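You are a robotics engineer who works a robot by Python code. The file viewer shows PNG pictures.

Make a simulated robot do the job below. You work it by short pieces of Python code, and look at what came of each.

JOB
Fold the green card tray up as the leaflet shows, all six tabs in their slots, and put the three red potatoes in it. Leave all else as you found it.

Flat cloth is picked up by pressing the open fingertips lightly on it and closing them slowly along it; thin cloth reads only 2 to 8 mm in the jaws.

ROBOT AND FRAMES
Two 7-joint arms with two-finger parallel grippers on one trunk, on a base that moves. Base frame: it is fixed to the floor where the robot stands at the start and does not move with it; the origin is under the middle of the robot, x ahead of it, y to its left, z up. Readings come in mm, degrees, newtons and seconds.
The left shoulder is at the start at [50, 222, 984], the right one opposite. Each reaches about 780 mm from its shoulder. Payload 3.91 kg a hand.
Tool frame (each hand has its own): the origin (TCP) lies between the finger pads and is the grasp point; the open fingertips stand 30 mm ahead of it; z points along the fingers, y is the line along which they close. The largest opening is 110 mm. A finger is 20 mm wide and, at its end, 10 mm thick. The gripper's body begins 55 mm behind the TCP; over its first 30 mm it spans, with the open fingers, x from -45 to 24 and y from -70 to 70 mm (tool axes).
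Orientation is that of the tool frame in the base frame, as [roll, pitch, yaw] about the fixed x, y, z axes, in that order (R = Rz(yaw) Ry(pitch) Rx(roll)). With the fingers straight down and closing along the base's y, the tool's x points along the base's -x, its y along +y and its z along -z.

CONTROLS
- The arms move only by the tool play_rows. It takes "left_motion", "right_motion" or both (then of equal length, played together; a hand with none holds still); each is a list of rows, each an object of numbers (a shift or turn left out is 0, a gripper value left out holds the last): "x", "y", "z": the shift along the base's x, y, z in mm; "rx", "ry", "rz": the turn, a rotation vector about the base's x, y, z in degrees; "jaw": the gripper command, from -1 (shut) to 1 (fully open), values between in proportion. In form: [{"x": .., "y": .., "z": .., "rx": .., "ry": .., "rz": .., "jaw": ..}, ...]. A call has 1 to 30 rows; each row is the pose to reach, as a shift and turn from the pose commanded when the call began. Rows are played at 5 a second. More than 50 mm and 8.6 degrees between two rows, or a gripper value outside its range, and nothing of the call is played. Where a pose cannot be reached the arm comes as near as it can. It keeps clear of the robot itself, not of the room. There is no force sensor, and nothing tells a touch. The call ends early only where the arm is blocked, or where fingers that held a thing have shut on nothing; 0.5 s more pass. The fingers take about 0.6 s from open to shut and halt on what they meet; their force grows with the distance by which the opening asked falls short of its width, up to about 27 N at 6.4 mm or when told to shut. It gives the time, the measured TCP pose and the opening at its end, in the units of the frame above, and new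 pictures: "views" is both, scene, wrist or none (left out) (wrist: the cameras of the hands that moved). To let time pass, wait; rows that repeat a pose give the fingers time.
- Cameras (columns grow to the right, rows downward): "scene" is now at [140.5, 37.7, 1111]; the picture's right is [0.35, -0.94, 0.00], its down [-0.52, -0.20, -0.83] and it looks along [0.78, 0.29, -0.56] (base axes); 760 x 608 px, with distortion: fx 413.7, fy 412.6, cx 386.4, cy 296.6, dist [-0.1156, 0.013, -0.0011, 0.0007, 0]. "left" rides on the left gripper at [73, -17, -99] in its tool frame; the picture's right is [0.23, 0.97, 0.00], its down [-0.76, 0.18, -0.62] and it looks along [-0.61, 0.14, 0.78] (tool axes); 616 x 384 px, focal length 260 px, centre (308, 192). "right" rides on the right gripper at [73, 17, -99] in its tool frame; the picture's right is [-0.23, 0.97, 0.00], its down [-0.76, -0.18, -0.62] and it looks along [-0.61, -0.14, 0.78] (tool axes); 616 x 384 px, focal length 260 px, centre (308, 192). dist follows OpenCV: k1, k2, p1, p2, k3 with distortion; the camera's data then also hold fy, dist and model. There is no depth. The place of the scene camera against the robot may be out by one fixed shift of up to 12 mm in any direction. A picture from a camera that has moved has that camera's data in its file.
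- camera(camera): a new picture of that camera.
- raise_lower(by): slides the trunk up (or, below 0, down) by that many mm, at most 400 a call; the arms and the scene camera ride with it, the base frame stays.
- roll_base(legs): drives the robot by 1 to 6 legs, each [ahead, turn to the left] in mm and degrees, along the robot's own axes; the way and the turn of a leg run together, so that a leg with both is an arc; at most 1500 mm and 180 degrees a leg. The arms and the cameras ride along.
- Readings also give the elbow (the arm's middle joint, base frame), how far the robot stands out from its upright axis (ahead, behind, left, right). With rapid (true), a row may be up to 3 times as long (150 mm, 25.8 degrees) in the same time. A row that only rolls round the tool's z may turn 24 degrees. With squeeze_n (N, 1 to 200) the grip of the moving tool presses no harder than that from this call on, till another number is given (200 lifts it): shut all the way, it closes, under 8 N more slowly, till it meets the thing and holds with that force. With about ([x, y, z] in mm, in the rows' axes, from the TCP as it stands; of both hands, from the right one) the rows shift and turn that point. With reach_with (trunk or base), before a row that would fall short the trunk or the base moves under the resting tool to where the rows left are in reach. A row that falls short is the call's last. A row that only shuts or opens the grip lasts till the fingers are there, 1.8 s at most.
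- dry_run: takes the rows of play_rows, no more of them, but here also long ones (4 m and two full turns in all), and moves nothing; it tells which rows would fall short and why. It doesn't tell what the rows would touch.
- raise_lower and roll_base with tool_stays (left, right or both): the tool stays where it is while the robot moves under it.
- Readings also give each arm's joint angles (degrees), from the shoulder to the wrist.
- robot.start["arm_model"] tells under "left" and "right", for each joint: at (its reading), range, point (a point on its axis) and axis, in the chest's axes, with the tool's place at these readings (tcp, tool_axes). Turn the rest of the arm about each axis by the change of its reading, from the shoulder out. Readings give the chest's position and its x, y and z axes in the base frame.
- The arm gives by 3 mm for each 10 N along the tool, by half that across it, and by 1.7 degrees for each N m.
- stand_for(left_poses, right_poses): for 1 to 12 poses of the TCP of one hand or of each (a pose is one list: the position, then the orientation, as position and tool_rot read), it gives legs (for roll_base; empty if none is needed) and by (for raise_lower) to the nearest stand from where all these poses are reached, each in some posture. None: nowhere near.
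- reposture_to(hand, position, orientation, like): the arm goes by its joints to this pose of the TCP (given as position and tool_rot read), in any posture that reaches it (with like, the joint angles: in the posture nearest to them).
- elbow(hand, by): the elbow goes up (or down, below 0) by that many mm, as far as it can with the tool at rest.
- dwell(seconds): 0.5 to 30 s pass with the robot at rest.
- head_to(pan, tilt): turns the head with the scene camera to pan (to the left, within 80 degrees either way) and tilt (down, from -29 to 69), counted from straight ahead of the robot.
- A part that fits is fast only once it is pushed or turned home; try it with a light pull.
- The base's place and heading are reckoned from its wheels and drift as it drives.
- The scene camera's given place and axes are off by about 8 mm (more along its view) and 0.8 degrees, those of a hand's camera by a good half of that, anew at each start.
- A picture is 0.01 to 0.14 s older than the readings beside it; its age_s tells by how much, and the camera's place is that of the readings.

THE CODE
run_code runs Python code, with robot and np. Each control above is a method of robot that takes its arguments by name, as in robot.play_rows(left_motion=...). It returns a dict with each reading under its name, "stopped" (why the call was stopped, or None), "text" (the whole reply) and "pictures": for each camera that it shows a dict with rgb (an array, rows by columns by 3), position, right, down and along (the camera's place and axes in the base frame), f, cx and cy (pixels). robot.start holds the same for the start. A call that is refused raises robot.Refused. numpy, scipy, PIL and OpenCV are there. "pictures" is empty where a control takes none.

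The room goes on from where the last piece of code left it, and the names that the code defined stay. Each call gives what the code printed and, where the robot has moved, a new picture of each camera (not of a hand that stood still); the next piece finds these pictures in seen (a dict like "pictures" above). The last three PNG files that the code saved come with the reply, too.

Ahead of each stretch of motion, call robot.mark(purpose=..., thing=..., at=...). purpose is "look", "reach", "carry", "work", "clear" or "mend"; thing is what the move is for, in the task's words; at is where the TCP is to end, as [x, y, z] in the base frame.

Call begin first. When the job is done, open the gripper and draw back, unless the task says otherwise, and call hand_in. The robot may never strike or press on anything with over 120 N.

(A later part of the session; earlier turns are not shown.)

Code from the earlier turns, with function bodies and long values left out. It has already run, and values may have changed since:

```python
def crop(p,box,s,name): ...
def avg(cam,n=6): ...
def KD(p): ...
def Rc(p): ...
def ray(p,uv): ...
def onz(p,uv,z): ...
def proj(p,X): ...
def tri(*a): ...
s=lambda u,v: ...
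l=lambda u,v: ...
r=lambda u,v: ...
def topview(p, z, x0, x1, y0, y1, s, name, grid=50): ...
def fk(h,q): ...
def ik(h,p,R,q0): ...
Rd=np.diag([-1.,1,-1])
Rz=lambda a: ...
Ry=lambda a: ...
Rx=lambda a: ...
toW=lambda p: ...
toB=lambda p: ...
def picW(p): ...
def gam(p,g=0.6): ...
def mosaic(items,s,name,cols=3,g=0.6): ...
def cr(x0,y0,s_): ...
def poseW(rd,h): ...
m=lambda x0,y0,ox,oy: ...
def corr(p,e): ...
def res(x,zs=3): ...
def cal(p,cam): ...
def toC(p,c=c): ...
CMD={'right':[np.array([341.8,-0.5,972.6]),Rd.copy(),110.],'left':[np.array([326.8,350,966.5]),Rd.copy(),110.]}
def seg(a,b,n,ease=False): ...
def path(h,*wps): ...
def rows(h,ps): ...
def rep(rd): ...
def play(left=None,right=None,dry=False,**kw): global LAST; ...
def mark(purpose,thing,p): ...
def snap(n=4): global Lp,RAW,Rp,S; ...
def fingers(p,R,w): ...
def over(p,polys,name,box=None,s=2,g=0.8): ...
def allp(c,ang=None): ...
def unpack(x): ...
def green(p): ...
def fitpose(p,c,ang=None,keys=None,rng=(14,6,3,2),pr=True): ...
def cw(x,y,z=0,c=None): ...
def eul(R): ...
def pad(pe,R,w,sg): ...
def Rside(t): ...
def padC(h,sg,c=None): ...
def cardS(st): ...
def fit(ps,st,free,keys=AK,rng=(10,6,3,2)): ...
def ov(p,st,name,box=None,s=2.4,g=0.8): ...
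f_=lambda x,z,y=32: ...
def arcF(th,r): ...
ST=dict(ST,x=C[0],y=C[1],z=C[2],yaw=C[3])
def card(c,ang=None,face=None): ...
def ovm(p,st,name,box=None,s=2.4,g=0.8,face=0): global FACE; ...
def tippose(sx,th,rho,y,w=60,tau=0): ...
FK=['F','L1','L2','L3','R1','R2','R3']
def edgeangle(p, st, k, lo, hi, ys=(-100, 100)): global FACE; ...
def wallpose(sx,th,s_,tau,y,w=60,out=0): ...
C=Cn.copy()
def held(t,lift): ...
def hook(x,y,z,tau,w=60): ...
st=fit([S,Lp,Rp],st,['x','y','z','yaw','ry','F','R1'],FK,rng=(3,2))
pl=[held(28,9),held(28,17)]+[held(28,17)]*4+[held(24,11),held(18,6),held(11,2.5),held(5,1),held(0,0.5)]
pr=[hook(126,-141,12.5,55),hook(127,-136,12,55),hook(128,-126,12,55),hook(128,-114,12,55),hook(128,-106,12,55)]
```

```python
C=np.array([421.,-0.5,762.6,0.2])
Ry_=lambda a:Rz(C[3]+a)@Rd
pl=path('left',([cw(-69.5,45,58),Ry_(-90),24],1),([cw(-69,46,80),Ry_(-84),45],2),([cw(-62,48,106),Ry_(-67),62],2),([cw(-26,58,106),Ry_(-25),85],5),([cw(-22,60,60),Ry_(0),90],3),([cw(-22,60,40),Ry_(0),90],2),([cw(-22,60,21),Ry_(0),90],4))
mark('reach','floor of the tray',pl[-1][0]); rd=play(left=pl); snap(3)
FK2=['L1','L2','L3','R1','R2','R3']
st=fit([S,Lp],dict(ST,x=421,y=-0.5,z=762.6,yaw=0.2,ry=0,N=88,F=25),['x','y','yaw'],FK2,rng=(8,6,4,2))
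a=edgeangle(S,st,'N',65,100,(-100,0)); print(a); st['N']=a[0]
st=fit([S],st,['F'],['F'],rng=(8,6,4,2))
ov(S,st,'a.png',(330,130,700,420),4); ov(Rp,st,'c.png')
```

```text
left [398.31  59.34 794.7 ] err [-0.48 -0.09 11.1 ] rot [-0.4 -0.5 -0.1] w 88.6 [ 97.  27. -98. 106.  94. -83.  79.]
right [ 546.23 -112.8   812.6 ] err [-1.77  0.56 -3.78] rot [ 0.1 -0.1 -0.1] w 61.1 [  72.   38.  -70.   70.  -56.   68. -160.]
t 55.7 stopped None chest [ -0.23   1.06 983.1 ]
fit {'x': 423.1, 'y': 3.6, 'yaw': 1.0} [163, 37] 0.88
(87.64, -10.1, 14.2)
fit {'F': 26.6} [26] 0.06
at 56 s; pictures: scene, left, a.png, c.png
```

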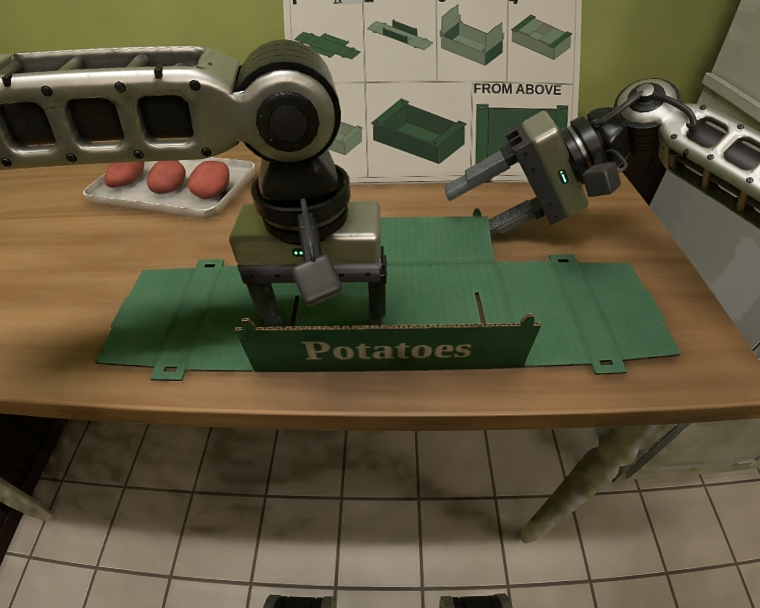

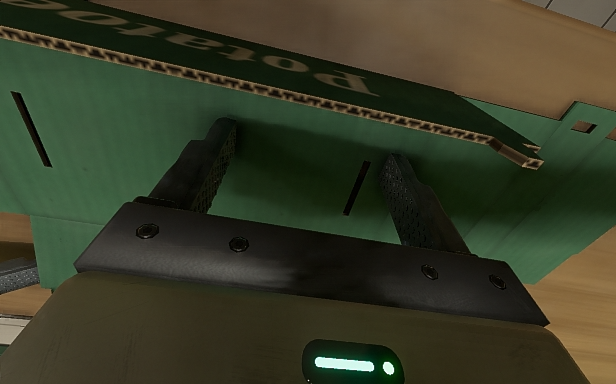

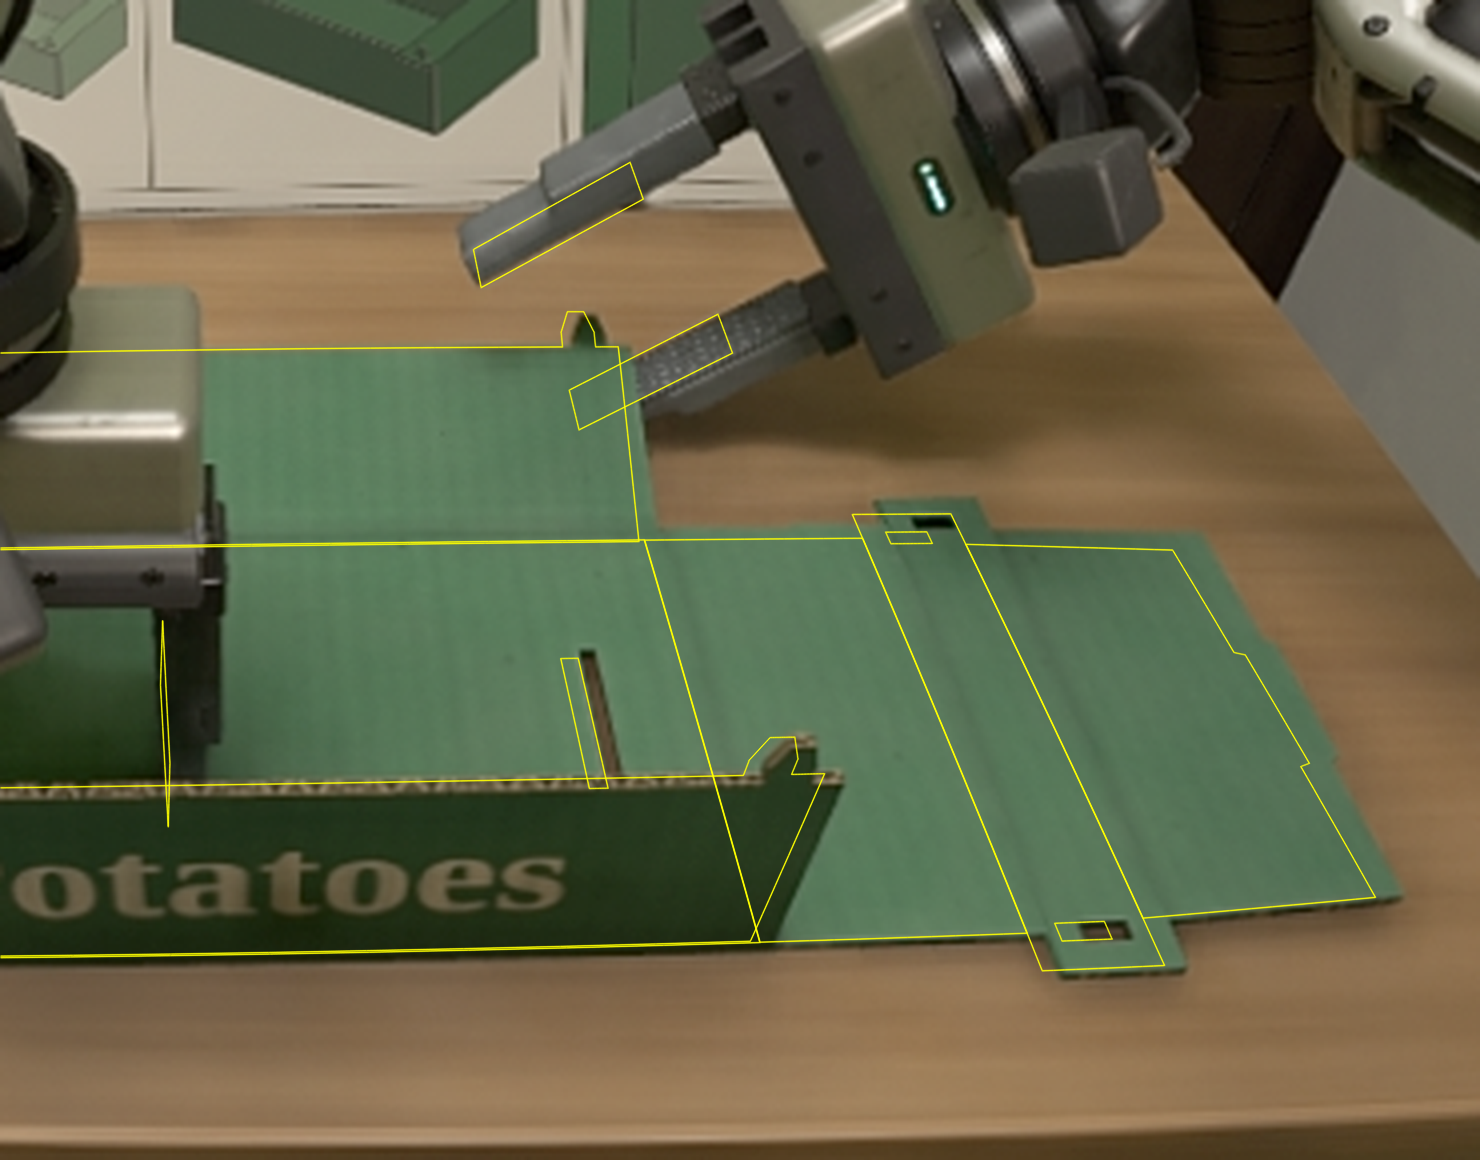

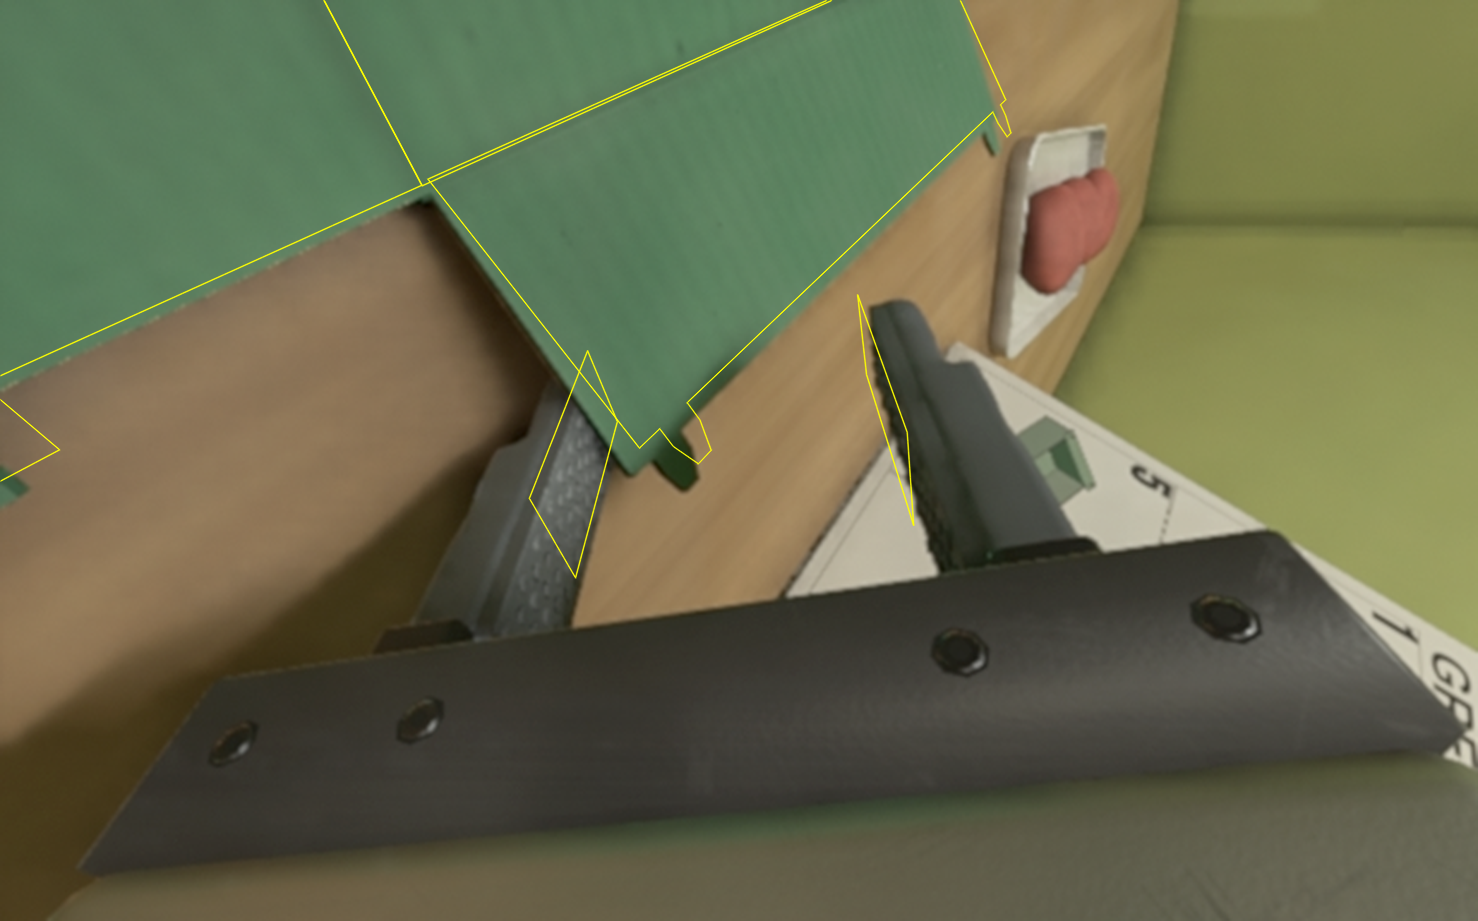

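```python
pl=path('left',([cw(-22,60,41),Ry_(0),90],2),([cw(-15,46,47),Ry_(0),104],1),([cw(-8,32,44),Ry_(0),110],1),([cw(-8,30,37),Ry_(0),110],1),([cw(-8,30,17.5),Ry_(0),110],4))
mark('reach','floor of the tray',pl[-1][0]); rd=play(left=pl); snap(3)
st=fit([S,Lp],dict(ST,x=422,y=0,z=762.6,yaw=0.5,ry=0,N=88,F=25),['x','y','z','yaw','ry'],FK2,rng=(8,6,4,2))
a=edgeangle(S,st,'N',65,100,(-100,0)); print(a); st['N']=a[0]
st=fit([S],st,['F'],['F'],rng=(8,6,4,2))
ov(S,st,'a.png',(330,130,700,420),4); ov(Rp,st,'c.png'); print(padC('right',-1))
```

```text
left [413.31  28.77 792.1 ] err [ 0.42 -0.7  12.  ] rot [-0.1 -0.4  0.4] w 110.1 [ 96.  20. -98.  99.  95. -83.  79.]
right [ 545.66 -112.9   813.1 ] err [-2.34  0.47 -3.28] rot [ 0.1 -0.  -0.1] w 60.9 [  72.   38.  -70.   70.  -56.   68. -160.]
t 58.2 stopped None chest [ -0.08   0.89 983.6 ]
fit {'x': 420.7, 'y': 0.8, 'z': 765.1, 'yaw': 0.9, 'ry': 0.1} [208, 44] 0.41
(88.74, -8.8, 13.5)
fit {'F': 25.1} [23] 0.15
[ 124.3  -105.65    8.36]
at 58 s; pictures: scene, left, a.png, c.png
```

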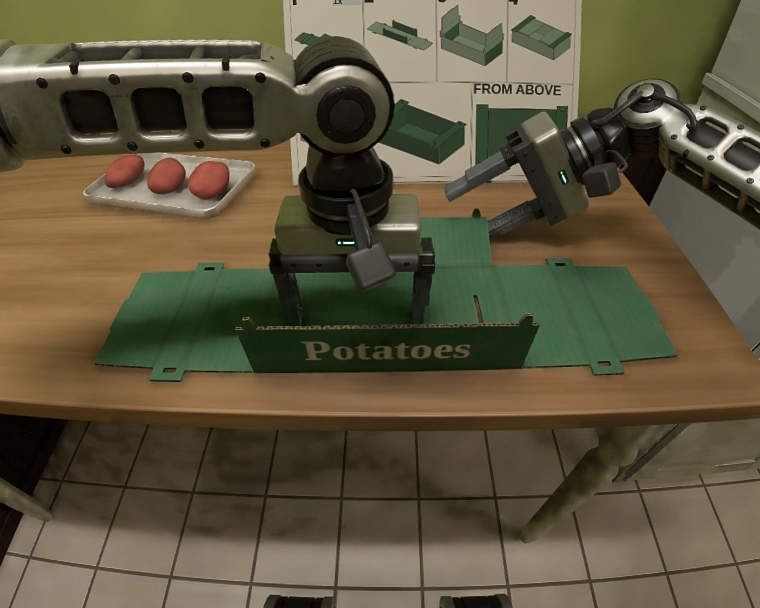

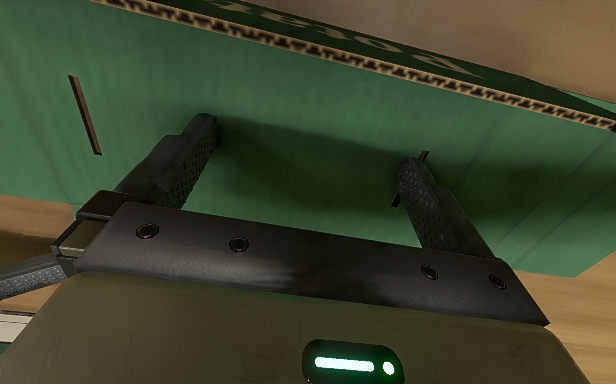

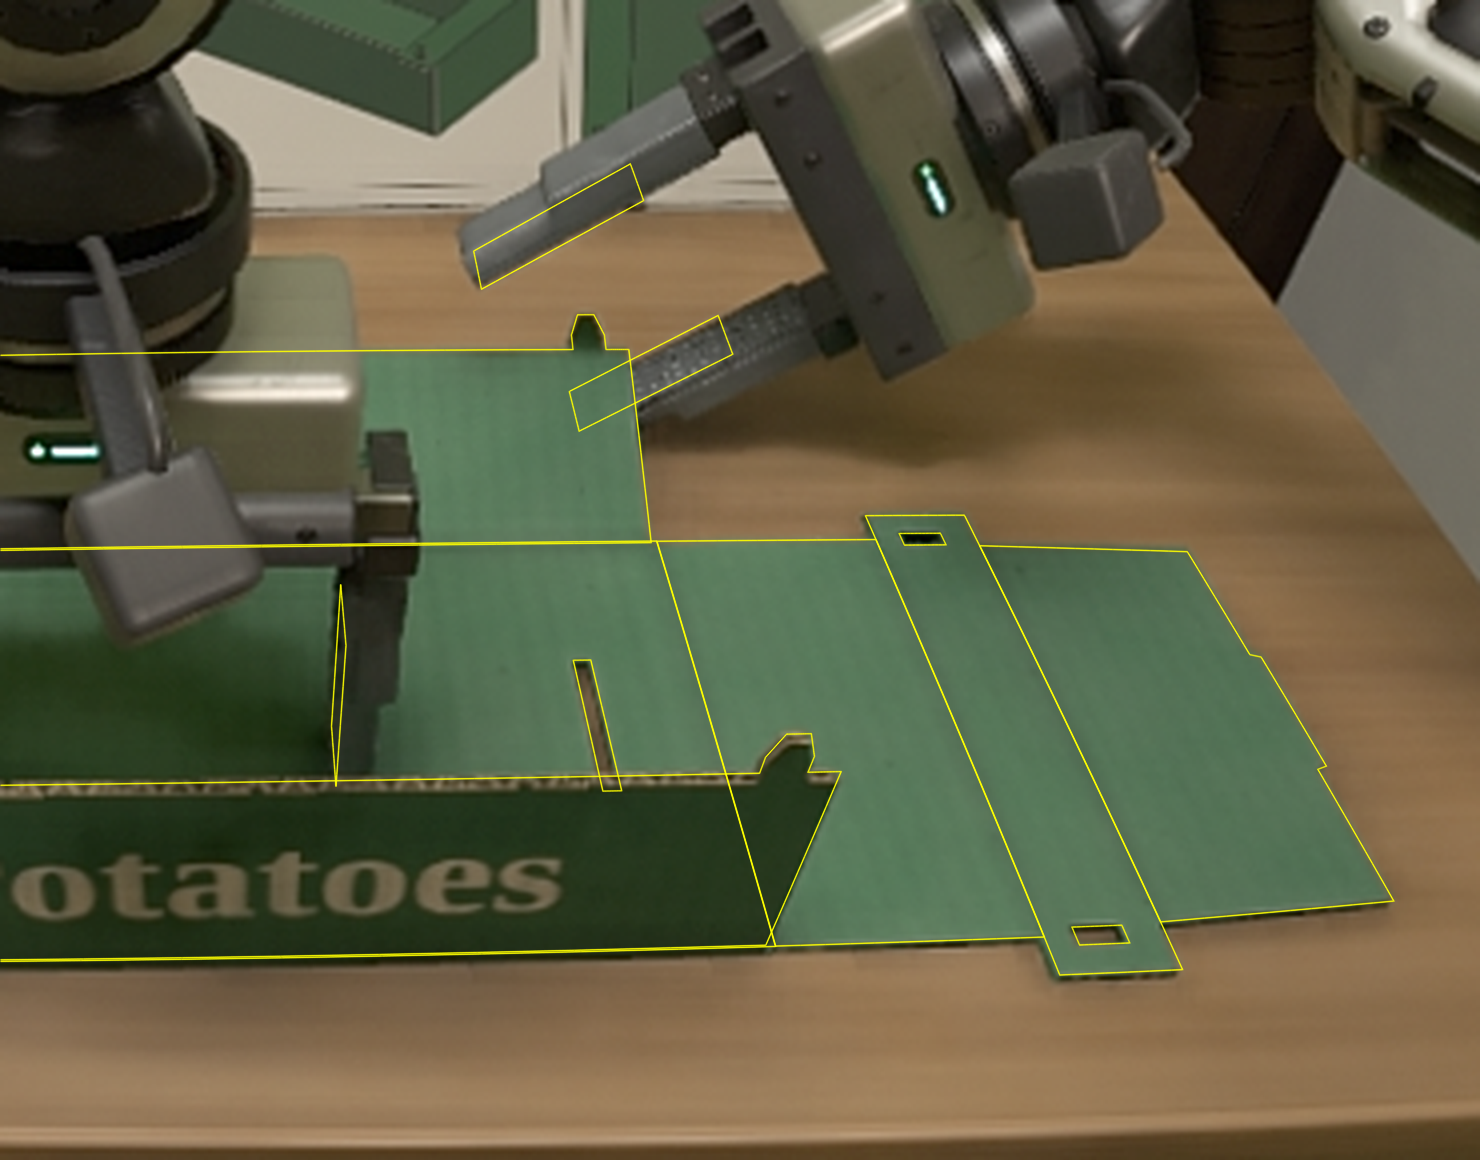

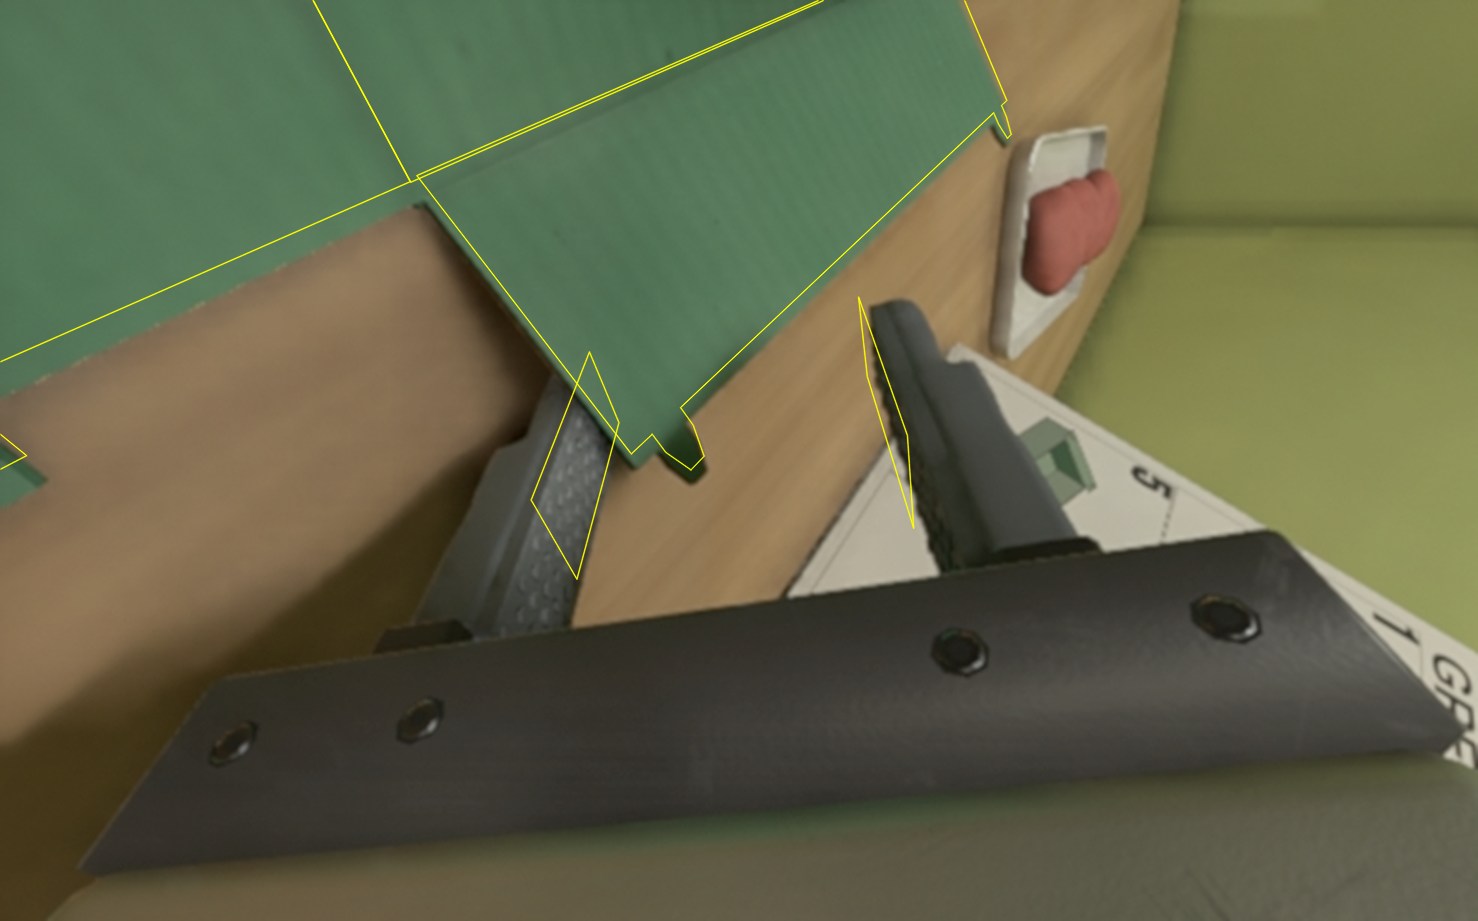

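```python
st=fit([S],dict(st,z=762.6,ry=0),['x','y','yaw'],FK2,rng=(4,2))
C=np.array([st['x']+0.4,st['y'],762.6,st['yaw']])
def hk(a,rho):
    t=np.radians(a); return hook(69+rho*np.cos(t)+10,-106.5,rho*np.sin(t)-11.3,55)
def tipR(x,z,y=-78,tau=25): return hook(x+10,y,z,tau,0)
def edgeR(th,s_=8): t=np.radians(th); return tipR(68.6+64.3*np.cos(t)+2.5*np.sin(t),64.3*np.sin(t)-2.5*np.cos(t)-s_)
def faceR(th,rho=52,dz=0): t=np.radians(th); return tipR(68.6+rho*np.cos(t)+2.5*np.sin(t),rho*np.sin(t)-2.5*np.cos(t)+3.7+dz)
print(toC(CMD['right'][0],C),toC(hk(28,50)[0],C))
pr=[hk(a,r_) for a,r_ in((38,49.5),(50,49),(62,48.5),(74,48.5),(80,48.5),(66,48.5),(48,49))]
a=pr[-1]; b=hook(138,-107,22,48,45); c_=hook(150,-98,25,38,22); d=hook(146,-80,27,28,3)
pr+=seg(a,b,2)+seg(b,c_,2)+seg(c_,d,2)+[tipR(128,27)]
mark('work','far long wall of the tray',pr[-1][0]); rd=play(right=pr); snap(3)
st=fit([S],st,['x','y','yaw'],FK2,rng=(6,4,2)); st=fit([S,Rp],dict(st,F=37),['F'],['F'],rng=(8,6,4,2))
ov(S,st,'a.png',(330,130,700,420),4); ov(Rp,st,'c.png'); print(padC('right',-1))
```

```text
fit {'x': 422.8, 'y': 0.8, 'yaw': 0.9} [207] 0.97
[ 122.91 -116.17   53.78] [ 123.15 -113.87   53.96]
left [413.67  28.84 792.  ] err [ 0.77 -0.63 11.9 ] rot [ 0.  -0.4  0.6] w 110.2 [ 96.  20. -98.  99.  95. -83.  79.]
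right [561.8  -87.35 817.7 ] err [-0.88  0.29  0.91] rot [-0.1  -0.1   0.18] w 0.0 [  88.   26.  -84.   65.  -74.   78. -144.]
t 62.0 stopped None chest [ -0.59   0.13 984.1 ]
fit {'x': 422.8, 'y': 1.1, 'yaw': 1.2} [209] 0.47
fit {'F': 27.9} [24, 60] 2.33
[137.13 -77.74  27.89]
at 62 s; pictures: scene, right, a.png, c.png
```

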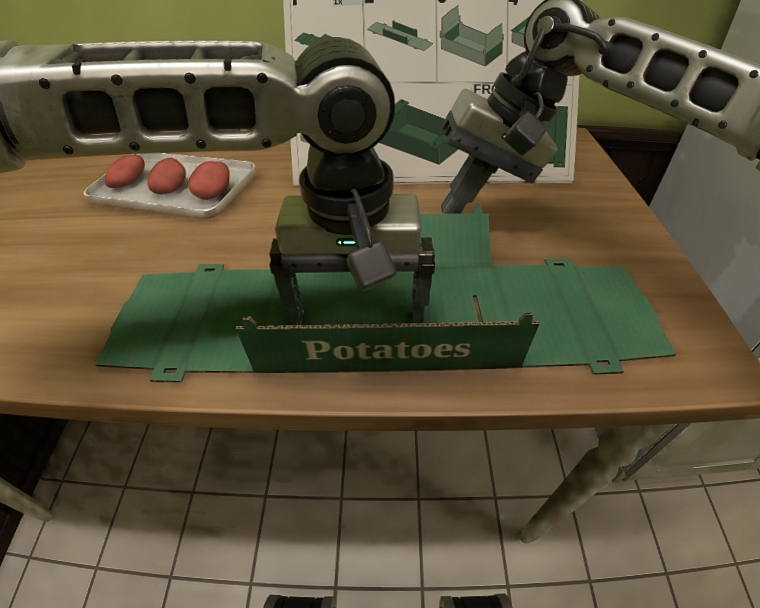

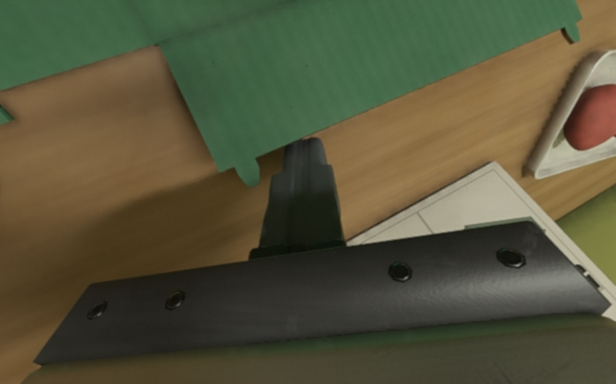

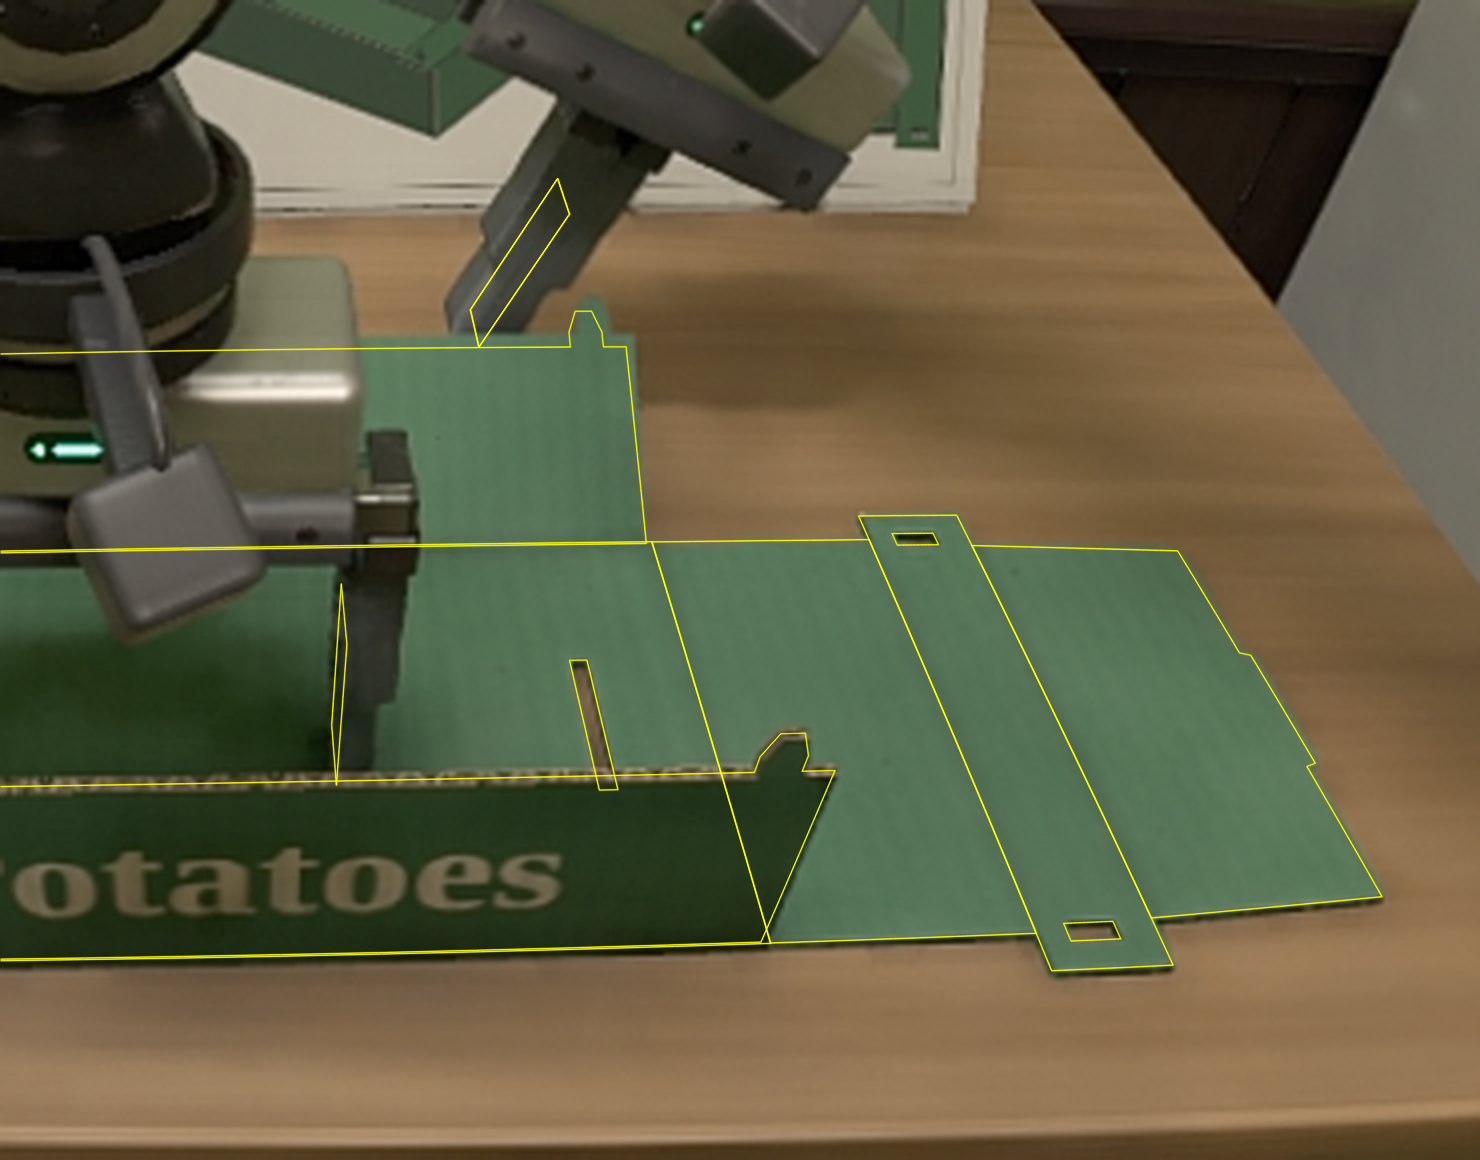

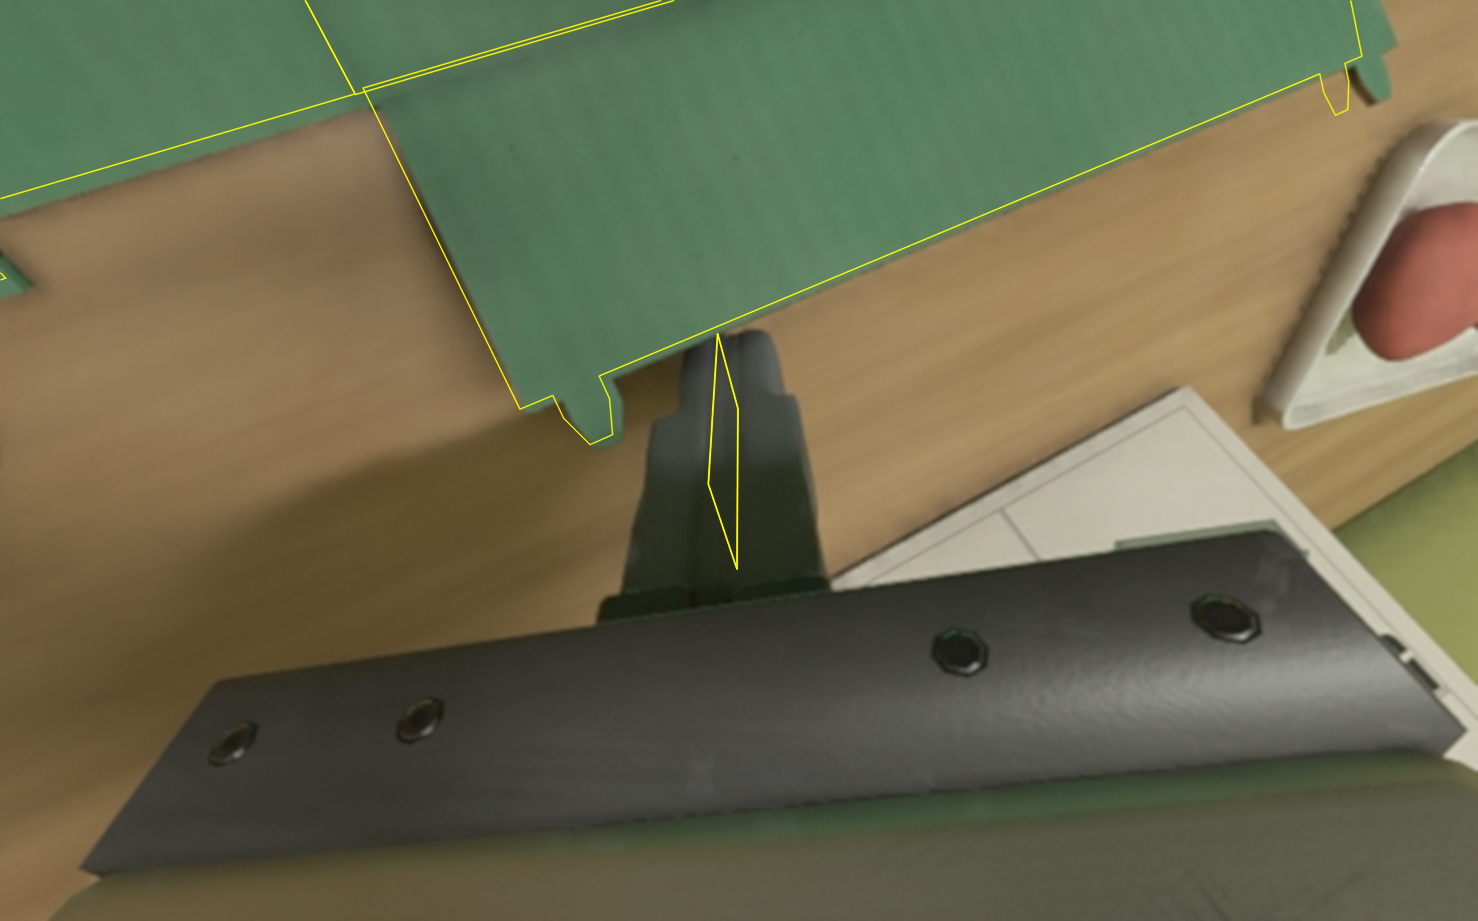

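```python
C=np.array([423.8,1.1,762.6,1.2])
pr=[edgeR(t,9) for t in(37,49,63,78,93)]+[faceR(t) for t in(108,123,138,152,164,173,179)]
mark('work','far long wall of the tray',pr[-1][0]); rd=play(right=pr); snap(3)
st=fit([S],dict(st,F=175),['x','y','yaw'],FK2,rng=(6,4,2))
ovm(S,st,'a.png',(330,130,700,420),4,face=-1); ovm(Rp,st,'c.png',face=-1); ovm(Lp,st,'b.png',face=-1); print(padC('right',-1))
```

```text
left [413.59  28.66 792.  ] err [ 0.7  -0.81 11.9 ] rot [ 0.  -0.5  0.4] w 110.2 [ 96.  20. -98.  99.  95. -83.  79.]
right [448.51 -87.98 800.4 ] err [-3.84  1.02  3.5 ] rot [ 0.2 -0.2  0.1] w 0.0 [  85.   42.  -86.  100.  -79.   70. -125.]
t 64.7 stopped None chest [ -0.86   0.55 986.5 ]
fit {'x': 422.6, 'y': 0.9, 'yaw': 1.1} [203] 0.49
[ 22.91 -76.81  10.66]
at 65 s; pictures: scene, right, a.png, c.png, b.png
```

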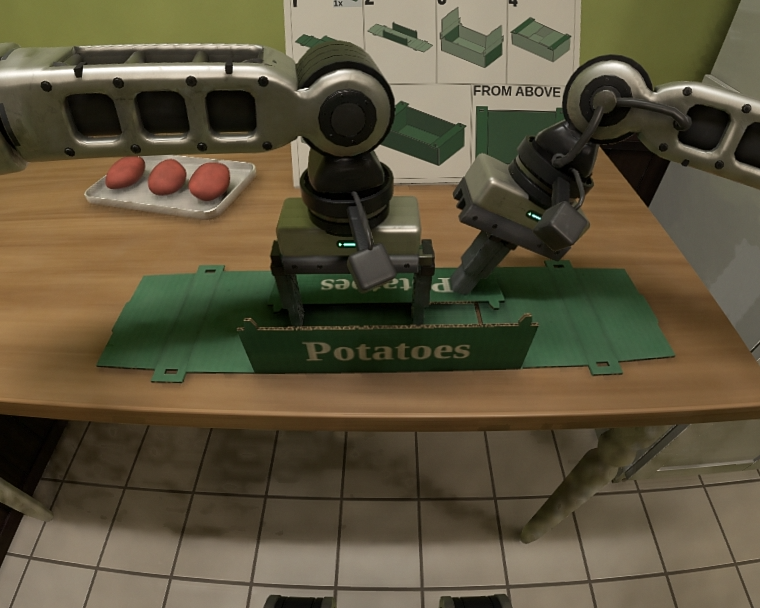

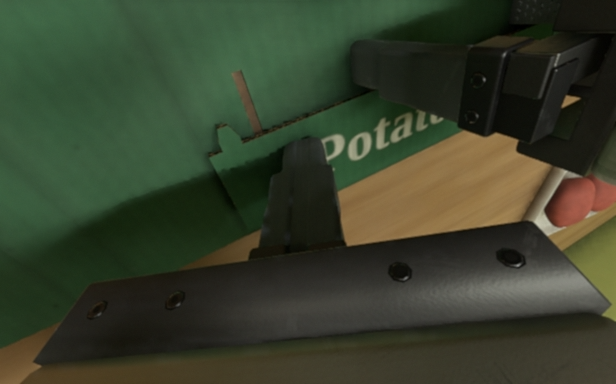

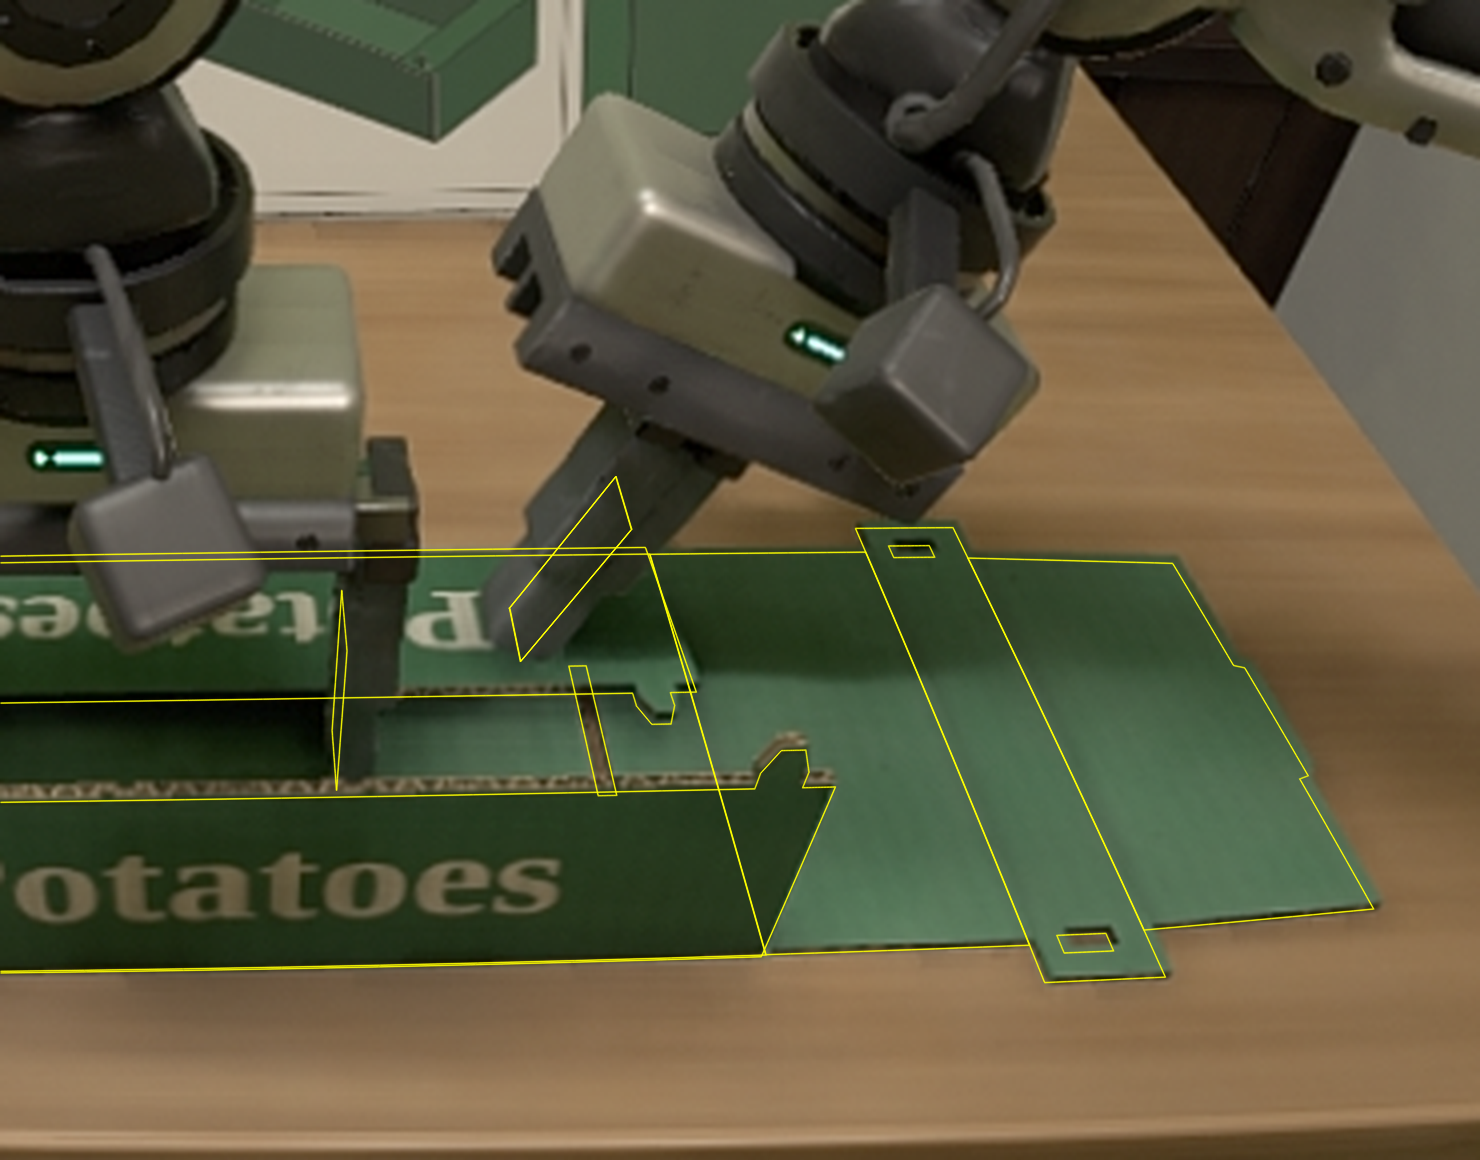

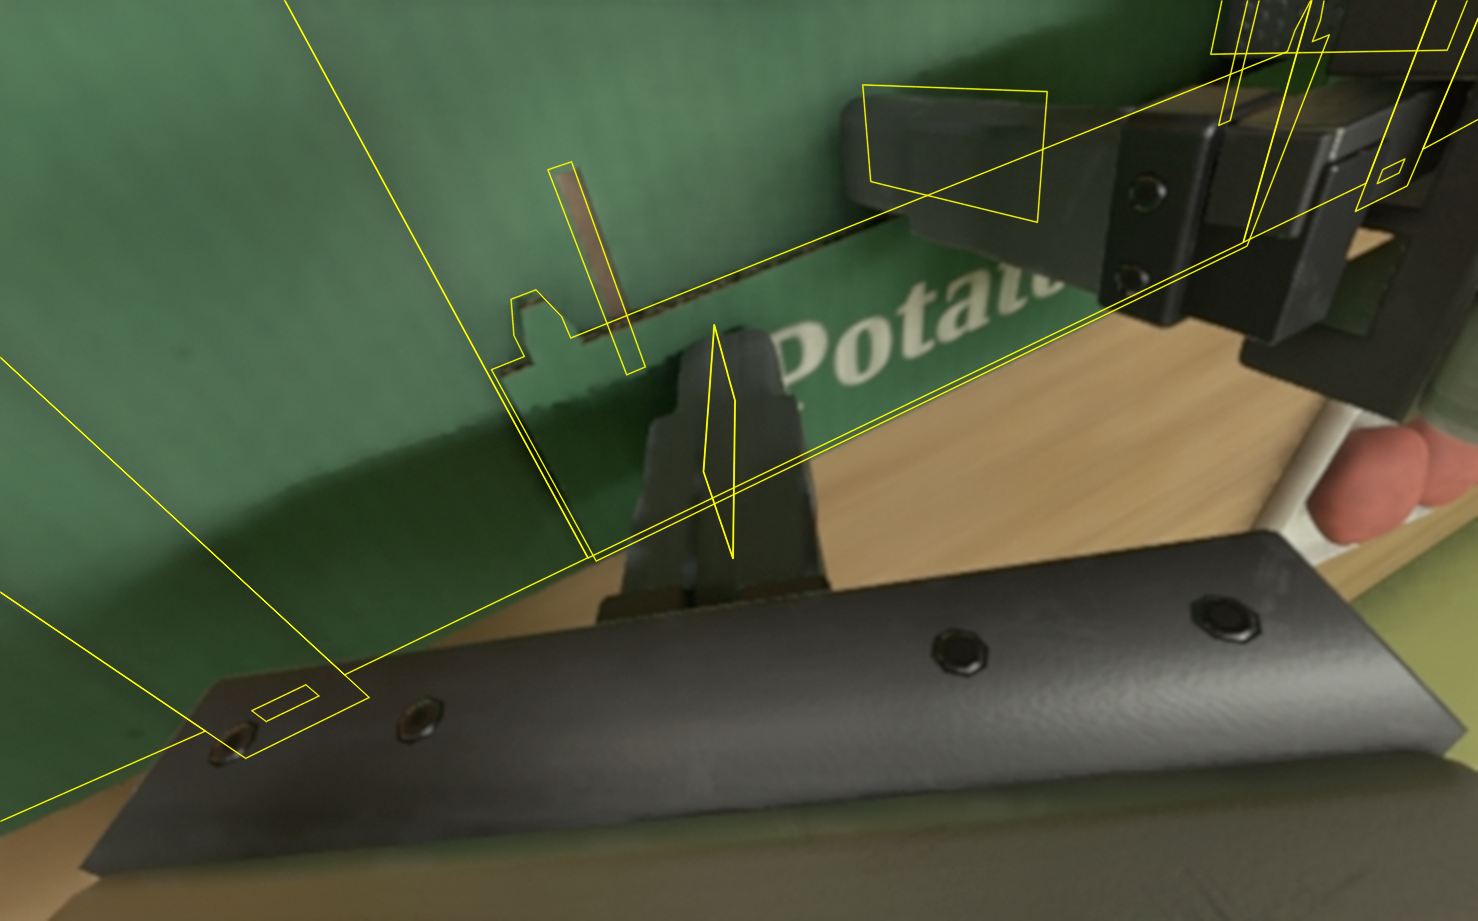

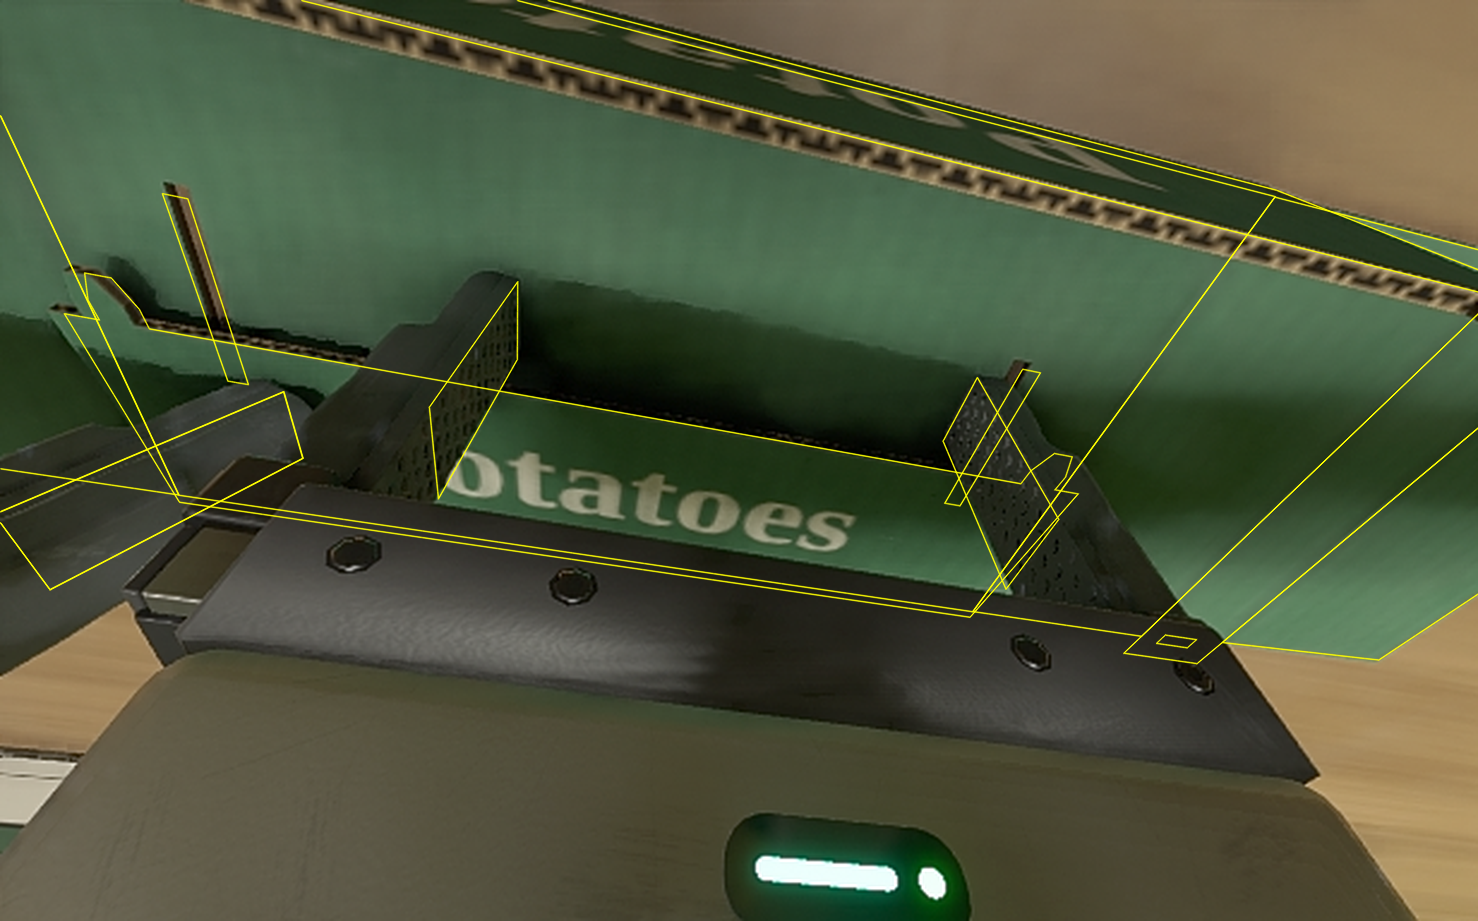

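```python
g=[CMD['right'][0]+[-1.5,0,-2.4],CMD['right'][1],0]
pr=[g,g,g]+[faceR(t,54) for t in(168,150,132,114,97)]+[edgeR(80,7)]
mark('work','far long wall of the tray',pr[-1][0]); rd=play(right=pr); snap(6)
st=fit([S],dict(st,F=90),['x','y','yaw'],FK2,rng=(6,4,2))
print(edgeangle(S,st,'N',75,100,(-100,100)),edgeangle(S,st,'F',75,105,(-60,-40)))
ovm(S,st,'a.png',(400,190,620,390),6); ovm(Rp,st,'c.png'); ovm(Lp,st,'b.png'); print(padC('right',-1))
```

```text
left [413.59  28.66 792.  ] err [ 0.7  -0.81 11.9 ] rot [ 0.  -0.4  0.4] w 110.2 [ 96.  20. -98.  99.  95. -83.  79.]
right [518.2  -87.18 847.2 ] err [0.29 0.44 1.52] rot [-0.1 -0.   0. ] w 0.0 [  89.   32.  -83.   80.  -74.   79. -134.]
t 66.9 stopped None chest [ -0.45   0.5  986.4 ]
fit {'x': 422.6, 'y': 0.9, 'yaw': 1.1} [210] 0.44
(90.02, -9.9, 14.8) (78.48, -35.1, -17.2)
[ 92.53 -77.61  57.39]
at 67 s; pictures: scene, right, a.png, c.png, b.png
```

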